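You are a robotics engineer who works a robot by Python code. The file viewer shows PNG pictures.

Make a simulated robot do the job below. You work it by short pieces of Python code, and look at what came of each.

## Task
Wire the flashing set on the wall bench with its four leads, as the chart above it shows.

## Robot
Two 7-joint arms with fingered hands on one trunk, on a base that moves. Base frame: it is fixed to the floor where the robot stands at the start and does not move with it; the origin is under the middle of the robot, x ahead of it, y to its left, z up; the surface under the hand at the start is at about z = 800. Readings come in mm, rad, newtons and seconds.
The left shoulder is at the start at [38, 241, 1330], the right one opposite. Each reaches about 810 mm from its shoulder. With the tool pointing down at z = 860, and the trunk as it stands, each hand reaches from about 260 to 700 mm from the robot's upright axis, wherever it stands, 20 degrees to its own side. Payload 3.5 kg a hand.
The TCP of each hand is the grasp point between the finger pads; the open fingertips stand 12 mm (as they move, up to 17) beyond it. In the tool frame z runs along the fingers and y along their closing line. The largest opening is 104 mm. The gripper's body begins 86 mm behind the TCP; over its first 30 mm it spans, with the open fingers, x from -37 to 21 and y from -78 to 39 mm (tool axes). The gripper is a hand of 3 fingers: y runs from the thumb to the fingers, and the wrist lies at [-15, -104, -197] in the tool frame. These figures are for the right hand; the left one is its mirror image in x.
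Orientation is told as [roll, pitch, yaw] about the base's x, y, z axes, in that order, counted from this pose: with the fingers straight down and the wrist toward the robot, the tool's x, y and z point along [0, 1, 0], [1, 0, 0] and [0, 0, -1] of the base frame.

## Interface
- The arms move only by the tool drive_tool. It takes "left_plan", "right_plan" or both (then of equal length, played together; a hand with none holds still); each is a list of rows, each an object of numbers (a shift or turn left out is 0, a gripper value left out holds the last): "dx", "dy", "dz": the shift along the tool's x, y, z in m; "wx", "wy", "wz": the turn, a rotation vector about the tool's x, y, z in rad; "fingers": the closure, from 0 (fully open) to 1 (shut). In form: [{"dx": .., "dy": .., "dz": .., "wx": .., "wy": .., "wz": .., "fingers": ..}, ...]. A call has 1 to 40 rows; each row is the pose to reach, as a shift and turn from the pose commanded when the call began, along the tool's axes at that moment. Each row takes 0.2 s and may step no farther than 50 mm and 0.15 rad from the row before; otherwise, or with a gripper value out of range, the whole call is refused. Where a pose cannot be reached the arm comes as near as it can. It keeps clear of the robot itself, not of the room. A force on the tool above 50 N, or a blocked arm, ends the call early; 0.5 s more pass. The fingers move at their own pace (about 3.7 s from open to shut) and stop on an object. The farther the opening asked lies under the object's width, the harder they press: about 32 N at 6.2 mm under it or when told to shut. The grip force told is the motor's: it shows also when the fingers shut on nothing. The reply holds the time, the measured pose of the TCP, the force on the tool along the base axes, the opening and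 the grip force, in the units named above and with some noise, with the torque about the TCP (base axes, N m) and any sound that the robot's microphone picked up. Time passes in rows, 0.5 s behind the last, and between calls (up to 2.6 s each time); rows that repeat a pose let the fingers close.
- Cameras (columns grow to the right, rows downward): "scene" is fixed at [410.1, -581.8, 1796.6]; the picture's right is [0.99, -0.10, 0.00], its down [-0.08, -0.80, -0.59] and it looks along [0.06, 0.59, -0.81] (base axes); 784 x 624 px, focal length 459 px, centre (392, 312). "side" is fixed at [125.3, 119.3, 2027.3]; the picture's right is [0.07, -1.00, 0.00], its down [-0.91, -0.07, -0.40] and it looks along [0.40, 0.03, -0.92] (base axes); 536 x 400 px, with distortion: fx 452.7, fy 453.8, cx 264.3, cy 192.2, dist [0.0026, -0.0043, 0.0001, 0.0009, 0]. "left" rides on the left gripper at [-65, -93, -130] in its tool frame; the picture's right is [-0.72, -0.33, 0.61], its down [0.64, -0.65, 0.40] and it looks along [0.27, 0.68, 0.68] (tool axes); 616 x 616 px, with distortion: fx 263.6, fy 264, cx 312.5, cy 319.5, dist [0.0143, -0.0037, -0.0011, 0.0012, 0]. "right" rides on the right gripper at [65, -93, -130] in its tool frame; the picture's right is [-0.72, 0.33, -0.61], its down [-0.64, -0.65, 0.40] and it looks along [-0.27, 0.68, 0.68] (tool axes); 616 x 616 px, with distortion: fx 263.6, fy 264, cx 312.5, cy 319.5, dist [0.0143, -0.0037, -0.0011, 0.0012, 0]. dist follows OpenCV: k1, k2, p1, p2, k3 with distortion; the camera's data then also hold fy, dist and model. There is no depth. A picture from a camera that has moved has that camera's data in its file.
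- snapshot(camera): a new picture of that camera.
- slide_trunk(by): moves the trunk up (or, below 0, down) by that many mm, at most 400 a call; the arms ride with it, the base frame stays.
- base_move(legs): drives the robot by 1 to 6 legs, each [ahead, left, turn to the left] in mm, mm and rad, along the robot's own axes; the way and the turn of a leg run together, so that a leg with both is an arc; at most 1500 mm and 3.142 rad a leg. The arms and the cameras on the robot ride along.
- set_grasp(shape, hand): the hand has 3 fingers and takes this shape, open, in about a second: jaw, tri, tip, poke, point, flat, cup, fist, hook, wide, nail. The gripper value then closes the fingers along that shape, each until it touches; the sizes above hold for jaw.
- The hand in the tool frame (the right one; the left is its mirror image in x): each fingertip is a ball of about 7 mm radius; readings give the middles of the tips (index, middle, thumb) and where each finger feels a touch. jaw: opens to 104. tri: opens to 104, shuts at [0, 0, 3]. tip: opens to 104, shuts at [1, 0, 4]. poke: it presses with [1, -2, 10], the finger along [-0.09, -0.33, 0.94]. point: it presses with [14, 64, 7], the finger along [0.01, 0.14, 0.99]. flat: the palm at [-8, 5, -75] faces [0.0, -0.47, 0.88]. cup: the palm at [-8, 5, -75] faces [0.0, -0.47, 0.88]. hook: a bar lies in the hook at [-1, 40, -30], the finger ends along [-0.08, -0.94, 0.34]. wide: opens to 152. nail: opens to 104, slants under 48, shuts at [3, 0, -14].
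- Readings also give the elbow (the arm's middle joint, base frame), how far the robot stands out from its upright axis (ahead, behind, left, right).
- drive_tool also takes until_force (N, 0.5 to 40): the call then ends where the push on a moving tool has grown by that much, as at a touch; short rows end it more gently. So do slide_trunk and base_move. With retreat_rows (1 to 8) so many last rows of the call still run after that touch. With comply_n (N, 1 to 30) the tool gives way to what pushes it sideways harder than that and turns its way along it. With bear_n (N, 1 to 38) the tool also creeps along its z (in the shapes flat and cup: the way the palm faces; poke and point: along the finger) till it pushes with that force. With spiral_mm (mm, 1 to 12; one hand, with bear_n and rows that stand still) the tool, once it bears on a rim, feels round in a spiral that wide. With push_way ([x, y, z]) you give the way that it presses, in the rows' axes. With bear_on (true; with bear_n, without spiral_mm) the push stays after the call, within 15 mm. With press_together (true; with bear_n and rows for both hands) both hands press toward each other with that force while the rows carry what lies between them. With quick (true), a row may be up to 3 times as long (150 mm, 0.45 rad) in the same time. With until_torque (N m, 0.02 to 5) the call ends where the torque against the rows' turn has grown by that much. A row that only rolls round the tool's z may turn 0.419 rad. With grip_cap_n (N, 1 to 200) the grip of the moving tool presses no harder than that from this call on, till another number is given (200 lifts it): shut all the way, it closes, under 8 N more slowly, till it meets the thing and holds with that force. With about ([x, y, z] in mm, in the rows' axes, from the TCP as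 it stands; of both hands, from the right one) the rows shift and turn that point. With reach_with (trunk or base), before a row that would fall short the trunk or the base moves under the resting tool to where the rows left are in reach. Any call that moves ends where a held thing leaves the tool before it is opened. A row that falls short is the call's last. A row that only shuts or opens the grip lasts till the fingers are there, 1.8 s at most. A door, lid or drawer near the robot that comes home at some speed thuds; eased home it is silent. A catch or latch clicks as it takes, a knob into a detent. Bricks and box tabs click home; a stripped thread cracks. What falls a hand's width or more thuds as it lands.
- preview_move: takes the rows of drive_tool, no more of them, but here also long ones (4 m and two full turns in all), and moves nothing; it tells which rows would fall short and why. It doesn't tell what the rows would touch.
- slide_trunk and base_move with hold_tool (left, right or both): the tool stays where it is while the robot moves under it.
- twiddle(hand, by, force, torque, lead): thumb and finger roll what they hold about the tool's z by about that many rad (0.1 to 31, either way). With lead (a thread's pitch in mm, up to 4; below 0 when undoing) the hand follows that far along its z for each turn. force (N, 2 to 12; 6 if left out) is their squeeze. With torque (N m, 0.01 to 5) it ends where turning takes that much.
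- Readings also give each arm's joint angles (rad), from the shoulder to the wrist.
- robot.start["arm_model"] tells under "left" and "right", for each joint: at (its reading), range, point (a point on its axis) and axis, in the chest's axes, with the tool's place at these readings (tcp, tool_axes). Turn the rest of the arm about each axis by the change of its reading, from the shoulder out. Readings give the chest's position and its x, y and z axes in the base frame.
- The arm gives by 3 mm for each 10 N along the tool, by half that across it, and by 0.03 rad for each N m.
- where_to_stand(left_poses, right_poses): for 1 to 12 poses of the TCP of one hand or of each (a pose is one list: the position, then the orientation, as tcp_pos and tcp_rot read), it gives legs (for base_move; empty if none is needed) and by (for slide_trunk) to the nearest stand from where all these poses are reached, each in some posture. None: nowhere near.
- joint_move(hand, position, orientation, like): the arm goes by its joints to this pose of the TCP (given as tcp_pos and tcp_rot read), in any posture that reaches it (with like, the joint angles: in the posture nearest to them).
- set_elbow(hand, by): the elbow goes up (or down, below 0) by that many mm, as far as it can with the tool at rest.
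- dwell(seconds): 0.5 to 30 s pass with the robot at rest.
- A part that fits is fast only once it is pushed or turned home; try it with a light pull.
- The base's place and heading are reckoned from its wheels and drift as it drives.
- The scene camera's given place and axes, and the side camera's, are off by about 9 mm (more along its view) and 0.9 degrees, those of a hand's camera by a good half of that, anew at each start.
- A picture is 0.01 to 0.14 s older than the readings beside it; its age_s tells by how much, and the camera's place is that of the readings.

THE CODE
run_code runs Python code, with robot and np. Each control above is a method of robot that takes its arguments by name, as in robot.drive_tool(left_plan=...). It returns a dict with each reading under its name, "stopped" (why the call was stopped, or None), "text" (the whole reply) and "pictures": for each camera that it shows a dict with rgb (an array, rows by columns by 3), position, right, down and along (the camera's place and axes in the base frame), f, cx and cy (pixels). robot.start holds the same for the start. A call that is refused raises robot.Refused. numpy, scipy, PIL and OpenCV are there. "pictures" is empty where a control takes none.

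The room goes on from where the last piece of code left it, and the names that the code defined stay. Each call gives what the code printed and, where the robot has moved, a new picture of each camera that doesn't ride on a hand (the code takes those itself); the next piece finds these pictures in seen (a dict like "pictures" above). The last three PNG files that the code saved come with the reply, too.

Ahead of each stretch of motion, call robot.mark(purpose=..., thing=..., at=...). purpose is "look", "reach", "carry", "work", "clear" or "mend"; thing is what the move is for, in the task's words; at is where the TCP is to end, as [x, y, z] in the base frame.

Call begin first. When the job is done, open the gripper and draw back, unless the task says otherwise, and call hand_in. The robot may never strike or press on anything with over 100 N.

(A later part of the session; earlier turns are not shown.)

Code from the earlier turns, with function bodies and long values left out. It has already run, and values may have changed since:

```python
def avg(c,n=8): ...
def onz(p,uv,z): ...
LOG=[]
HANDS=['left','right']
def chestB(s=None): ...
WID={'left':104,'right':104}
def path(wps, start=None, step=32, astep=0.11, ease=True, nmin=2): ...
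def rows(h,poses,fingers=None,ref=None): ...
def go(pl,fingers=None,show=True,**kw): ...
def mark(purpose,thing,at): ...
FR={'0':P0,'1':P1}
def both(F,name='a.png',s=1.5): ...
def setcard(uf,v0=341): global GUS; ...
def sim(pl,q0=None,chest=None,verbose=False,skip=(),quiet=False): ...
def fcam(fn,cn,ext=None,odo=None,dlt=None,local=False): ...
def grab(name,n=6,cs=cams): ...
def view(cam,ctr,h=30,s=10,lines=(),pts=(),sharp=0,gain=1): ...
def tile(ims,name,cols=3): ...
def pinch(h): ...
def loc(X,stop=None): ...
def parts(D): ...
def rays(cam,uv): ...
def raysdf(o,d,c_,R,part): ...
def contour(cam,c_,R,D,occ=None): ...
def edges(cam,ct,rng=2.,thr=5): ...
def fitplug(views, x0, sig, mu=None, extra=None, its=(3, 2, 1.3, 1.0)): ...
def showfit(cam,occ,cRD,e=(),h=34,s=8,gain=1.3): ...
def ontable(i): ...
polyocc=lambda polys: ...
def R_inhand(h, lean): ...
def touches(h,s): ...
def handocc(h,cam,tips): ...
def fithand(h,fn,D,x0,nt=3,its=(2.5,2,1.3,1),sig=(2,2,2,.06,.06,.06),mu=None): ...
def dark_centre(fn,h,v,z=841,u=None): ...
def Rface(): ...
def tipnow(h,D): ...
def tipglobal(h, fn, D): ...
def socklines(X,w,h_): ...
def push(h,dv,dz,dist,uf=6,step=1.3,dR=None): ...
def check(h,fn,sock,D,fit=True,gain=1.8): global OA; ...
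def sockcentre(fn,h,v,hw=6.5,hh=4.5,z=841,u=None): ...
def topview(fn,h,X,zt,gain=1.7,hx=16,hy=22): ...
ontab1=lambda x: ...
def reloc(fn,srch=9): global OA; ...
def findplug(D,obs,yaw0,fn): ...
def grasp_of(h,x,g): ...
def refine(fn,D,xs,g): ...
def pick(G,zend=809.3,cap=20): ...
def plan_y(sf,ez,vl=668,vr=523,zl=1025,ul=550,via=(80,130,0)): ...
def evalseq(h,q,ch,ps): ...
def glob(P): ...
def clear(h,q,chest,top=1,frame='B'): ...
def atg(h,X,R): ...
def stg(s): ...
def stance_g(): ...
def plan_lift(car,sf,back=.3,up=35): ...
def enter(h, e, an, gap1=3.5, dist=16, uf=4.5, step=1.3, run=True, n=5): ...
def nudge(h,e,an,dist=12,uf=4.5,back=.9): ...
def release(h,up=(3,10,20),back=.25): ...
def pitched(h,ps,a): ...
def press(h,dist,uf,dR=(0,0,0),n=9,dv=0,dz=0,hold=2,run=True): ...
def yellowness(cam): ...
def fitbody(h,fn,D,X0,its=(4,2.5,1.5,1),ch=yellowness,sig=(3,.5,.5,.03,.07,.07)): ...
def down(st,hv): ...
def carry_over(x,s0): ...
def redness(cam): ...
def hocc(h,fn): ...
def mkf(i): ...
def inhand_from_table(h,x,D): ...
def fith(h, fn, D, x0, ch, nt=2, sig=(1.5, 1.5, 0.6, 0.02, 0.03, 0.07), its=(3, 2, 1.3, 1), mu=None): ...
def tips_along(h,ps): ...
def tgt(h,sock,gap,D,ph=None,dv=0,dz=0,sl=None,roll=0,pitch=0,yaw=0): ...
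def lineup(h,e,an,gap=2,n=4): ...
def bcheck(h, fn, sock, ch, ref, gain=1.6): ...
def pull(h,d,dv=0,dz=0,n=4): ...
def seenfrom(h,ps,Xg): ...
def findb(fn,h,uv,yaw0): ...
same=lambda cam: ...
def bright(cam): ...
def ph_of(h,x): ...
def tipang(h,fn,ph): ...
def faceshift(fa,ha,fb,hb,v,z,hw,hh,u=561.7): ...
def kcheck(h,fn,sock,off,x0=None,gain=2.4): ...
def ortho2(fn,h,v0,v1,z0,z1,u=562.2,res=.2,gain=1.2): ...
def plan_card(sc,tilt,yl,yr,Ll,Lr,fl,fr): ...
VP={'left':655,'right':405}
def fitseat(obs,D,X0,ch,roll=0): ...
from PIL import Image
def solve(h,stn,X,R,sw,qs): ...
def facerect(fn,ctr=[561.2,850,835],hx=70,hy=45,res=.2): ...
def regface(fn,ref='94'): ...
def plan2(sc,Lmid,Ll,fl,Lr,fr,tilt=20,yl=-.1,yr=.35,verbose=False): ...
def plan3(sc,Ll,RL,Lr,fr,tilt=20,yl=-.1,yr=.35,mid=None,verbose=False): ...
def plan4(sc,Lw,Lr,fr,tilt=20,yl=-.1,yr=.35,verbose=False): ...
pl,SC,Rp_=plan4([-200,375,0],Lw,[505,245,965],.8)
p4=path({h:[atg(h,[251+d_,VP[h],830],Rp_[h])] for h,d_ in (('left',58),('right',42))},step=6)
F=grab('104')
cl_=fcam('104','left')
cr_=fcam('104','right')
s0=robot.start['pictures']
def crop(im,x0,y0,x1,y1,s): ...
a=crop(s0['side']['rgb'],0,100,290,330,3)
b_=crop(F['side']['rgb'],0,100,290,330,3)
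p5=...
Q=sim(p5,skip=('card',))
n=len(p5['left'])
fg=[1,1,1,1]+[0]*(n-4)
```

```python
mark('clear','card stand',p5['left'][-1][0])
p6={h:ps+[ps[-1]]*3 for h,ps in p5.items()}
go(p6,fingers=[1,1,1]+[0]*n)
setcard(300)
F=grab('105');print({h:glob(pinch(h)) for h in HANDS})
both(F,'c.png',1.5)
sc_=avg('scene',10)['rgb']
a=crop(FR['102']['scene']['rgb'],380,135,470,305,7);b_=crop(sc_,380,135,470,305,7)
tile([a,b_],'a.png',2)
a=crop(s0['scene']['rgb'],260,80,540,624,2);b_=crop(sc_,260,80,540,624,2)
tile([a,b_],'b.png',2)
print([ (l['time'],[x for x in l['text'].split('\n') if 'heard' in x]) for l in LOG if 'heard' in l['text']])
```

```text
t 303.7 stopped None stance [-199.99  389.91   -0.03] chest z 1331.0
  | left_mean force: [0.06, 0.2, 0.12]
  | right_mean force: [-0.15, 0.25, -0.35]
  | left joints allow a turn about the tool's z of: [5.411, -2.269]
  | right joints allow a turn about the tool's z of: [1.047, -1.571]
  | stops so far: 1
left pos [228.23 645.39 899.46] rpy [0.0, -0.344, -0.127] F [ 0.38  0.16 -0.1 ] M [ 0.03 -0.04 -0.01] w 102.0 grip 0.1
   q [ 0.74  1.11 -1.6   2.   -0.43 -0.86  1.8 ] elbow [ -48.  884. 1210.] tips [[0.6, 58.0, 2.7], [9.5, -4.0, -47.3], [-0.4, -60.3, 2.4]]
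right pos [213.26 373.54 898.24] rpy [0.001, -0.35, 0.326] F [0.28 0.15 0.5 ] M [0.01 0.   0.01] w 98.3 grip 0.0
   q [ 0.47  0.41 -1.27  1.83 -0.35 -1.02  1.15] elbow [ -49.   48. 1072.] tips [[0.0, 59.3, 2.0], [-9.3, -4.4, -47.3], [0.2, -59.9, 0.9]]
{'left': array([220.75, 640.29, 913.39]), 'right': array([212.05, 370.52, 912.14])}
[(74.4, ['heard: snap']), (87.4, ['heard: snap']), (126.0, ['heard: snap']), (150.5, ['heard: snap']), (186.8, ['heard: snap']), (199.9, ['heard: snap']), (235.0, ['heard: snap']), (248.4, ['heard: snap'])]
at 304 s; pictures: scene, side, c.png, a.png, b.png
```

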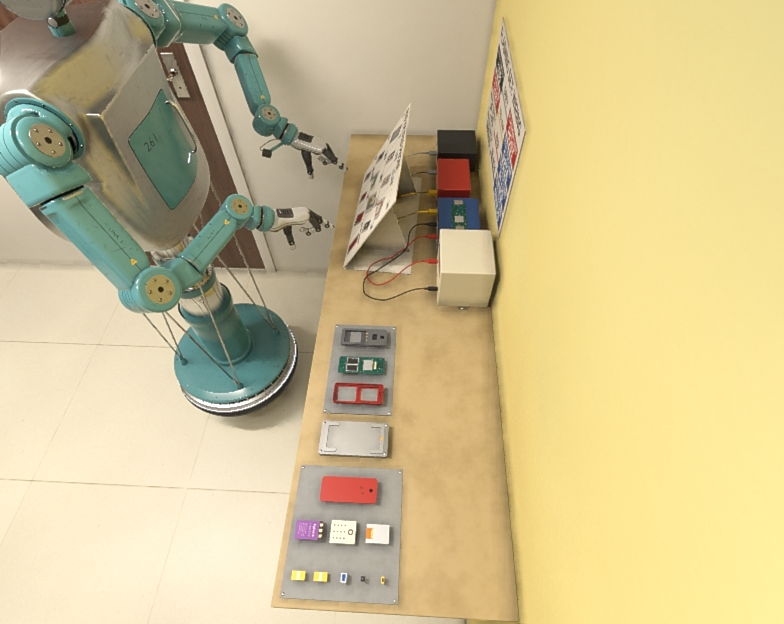

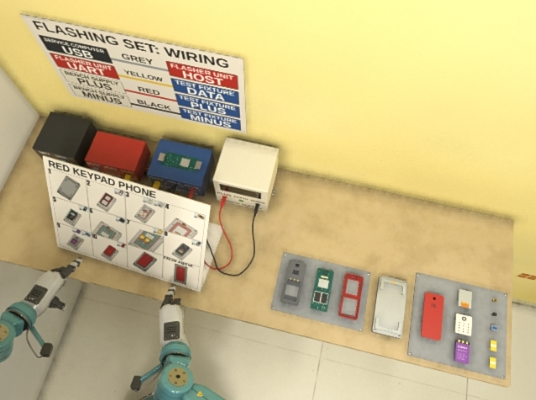

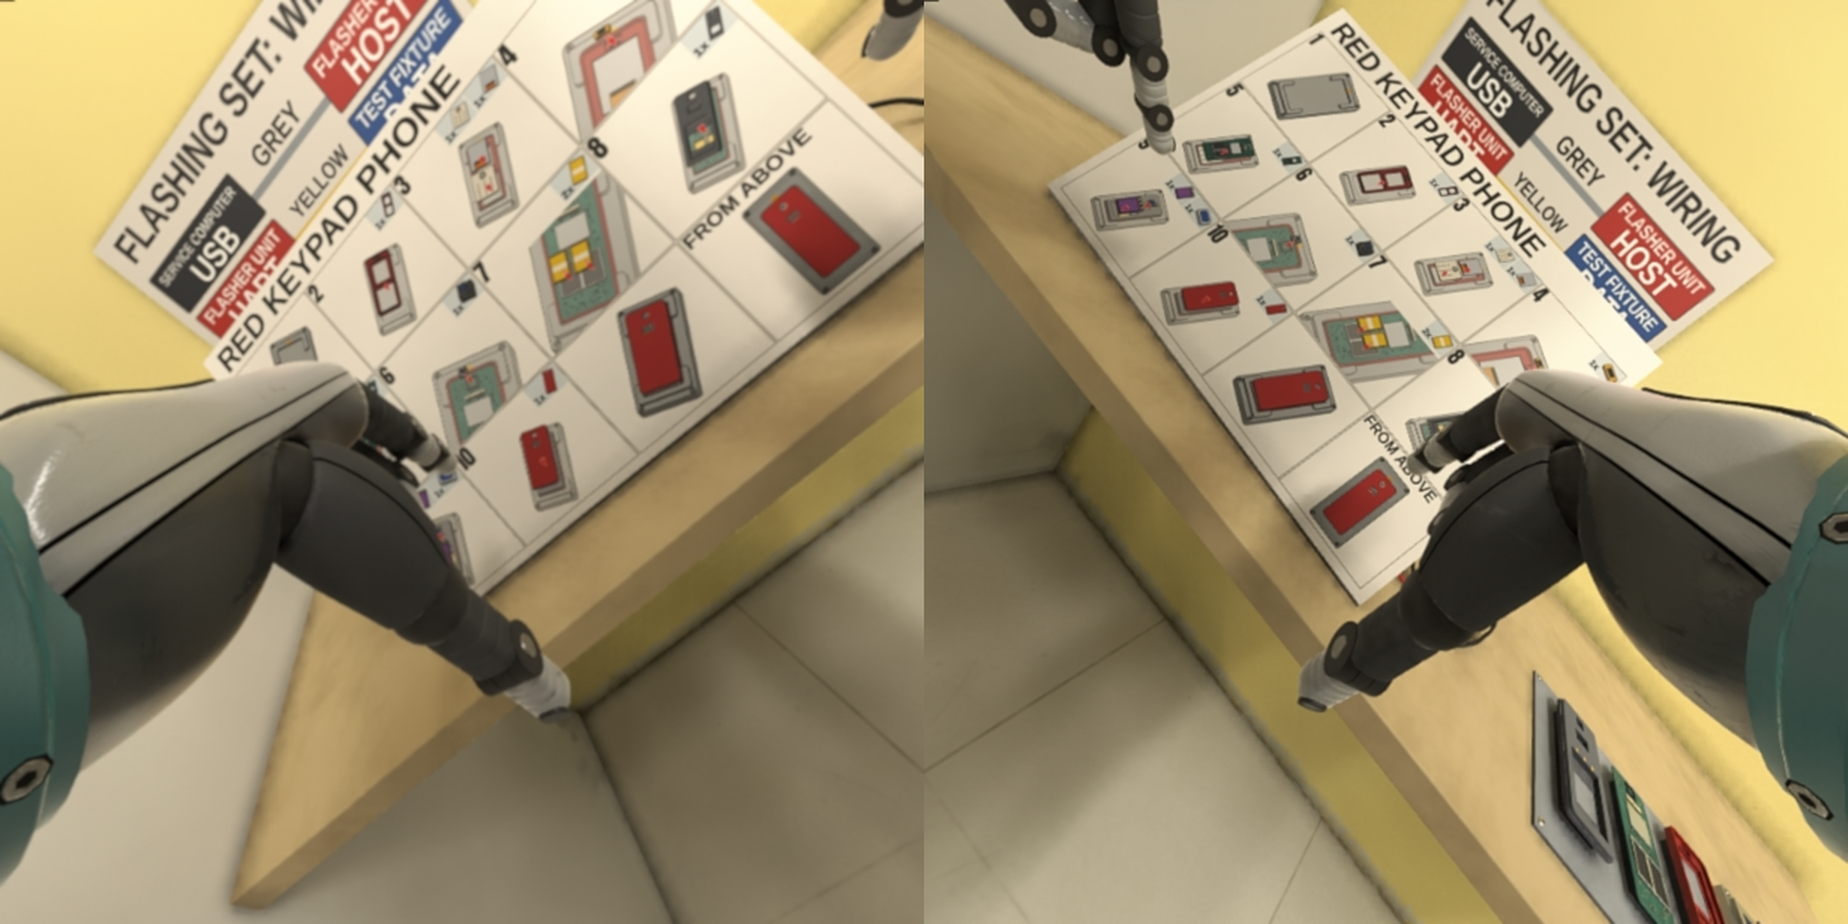

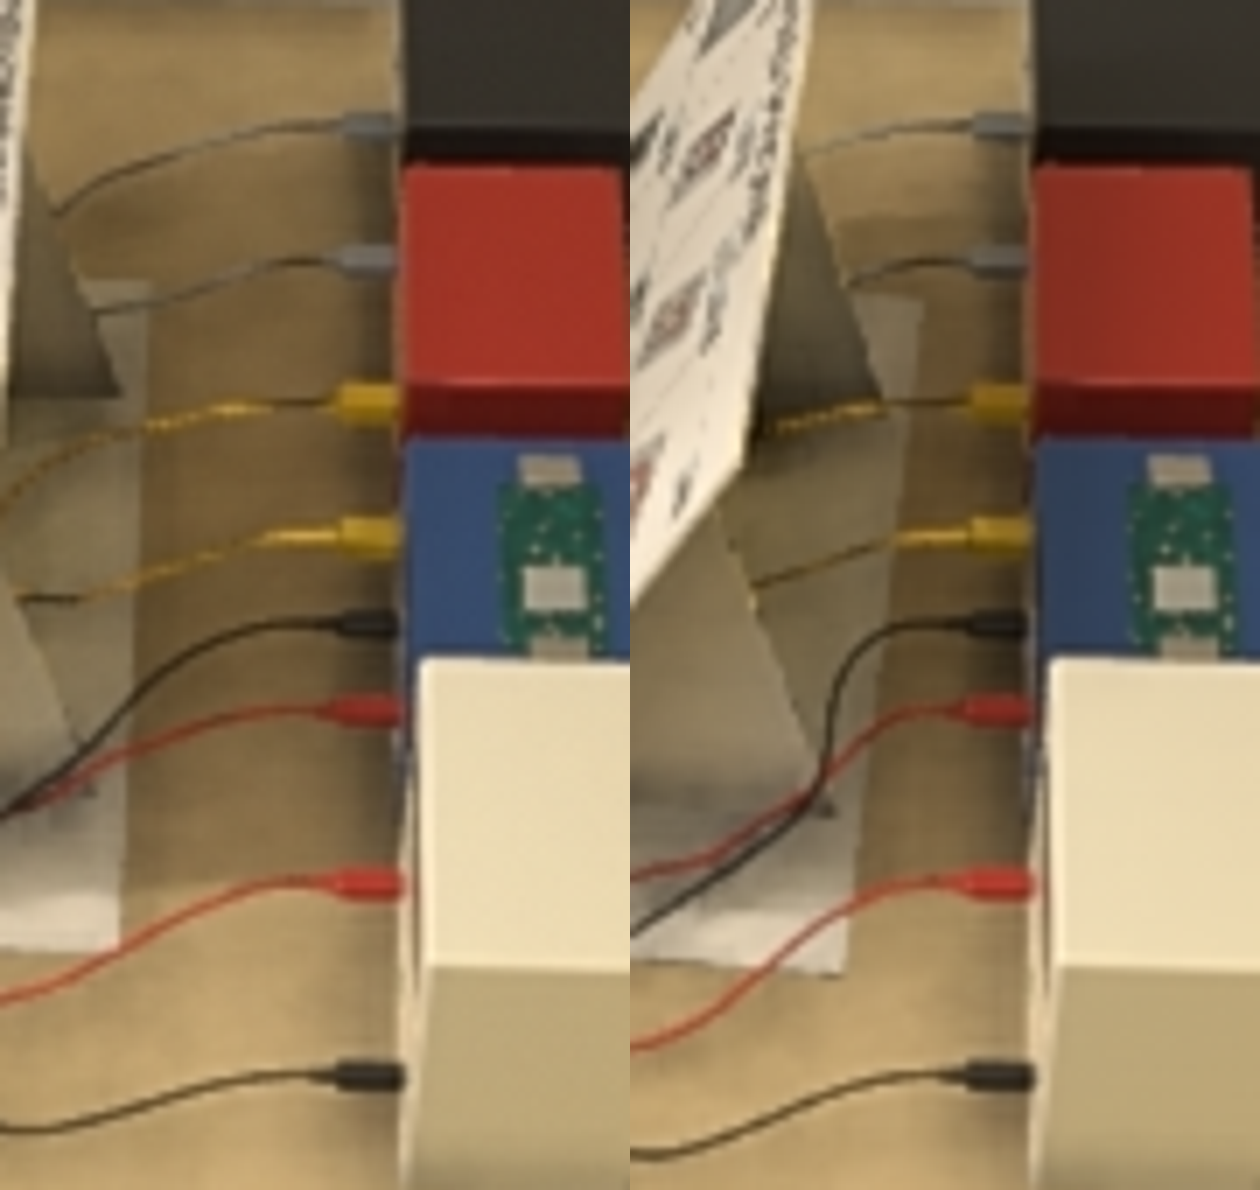

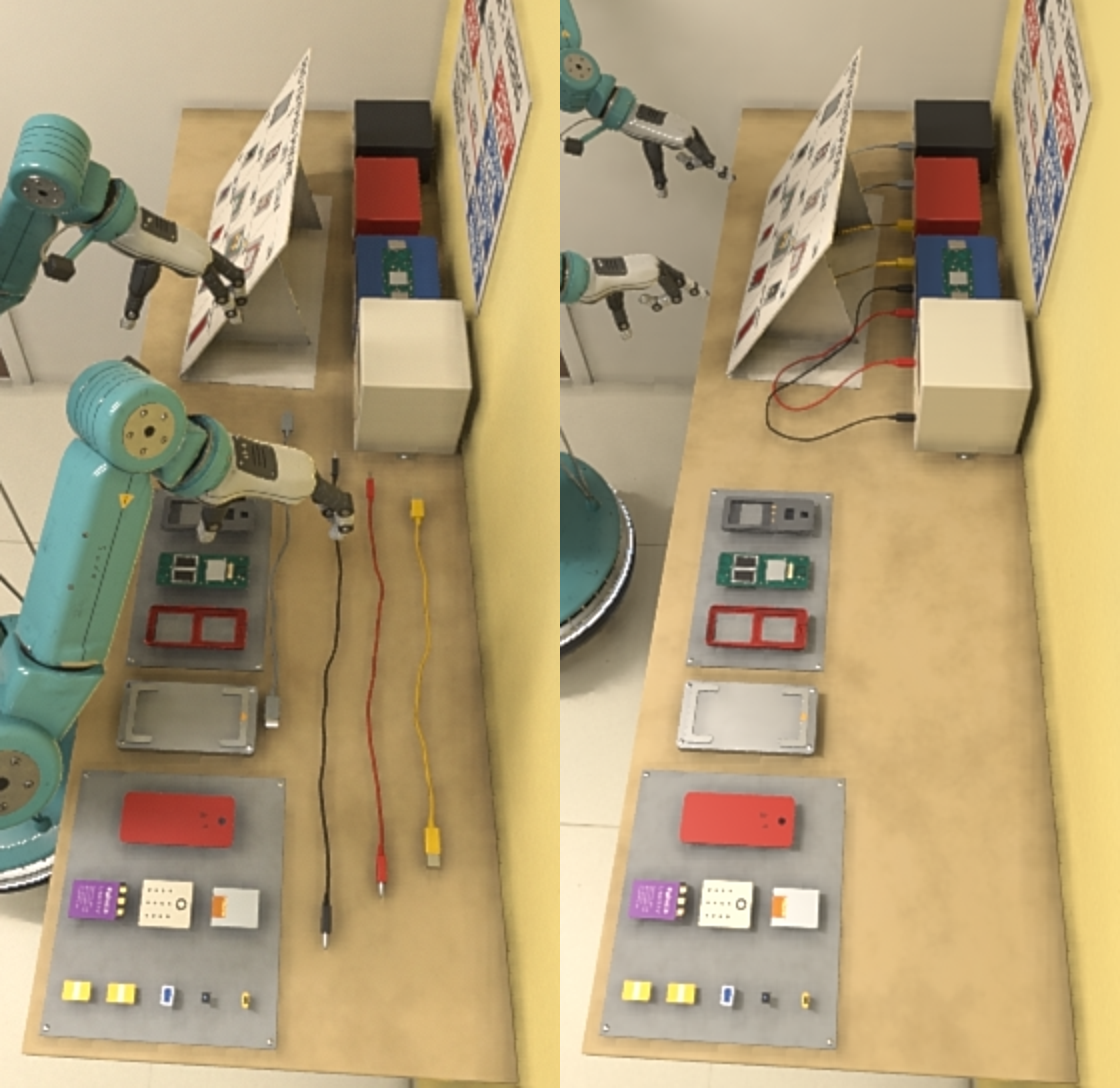

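Request:
hand_in()

```text
Handed in.
```

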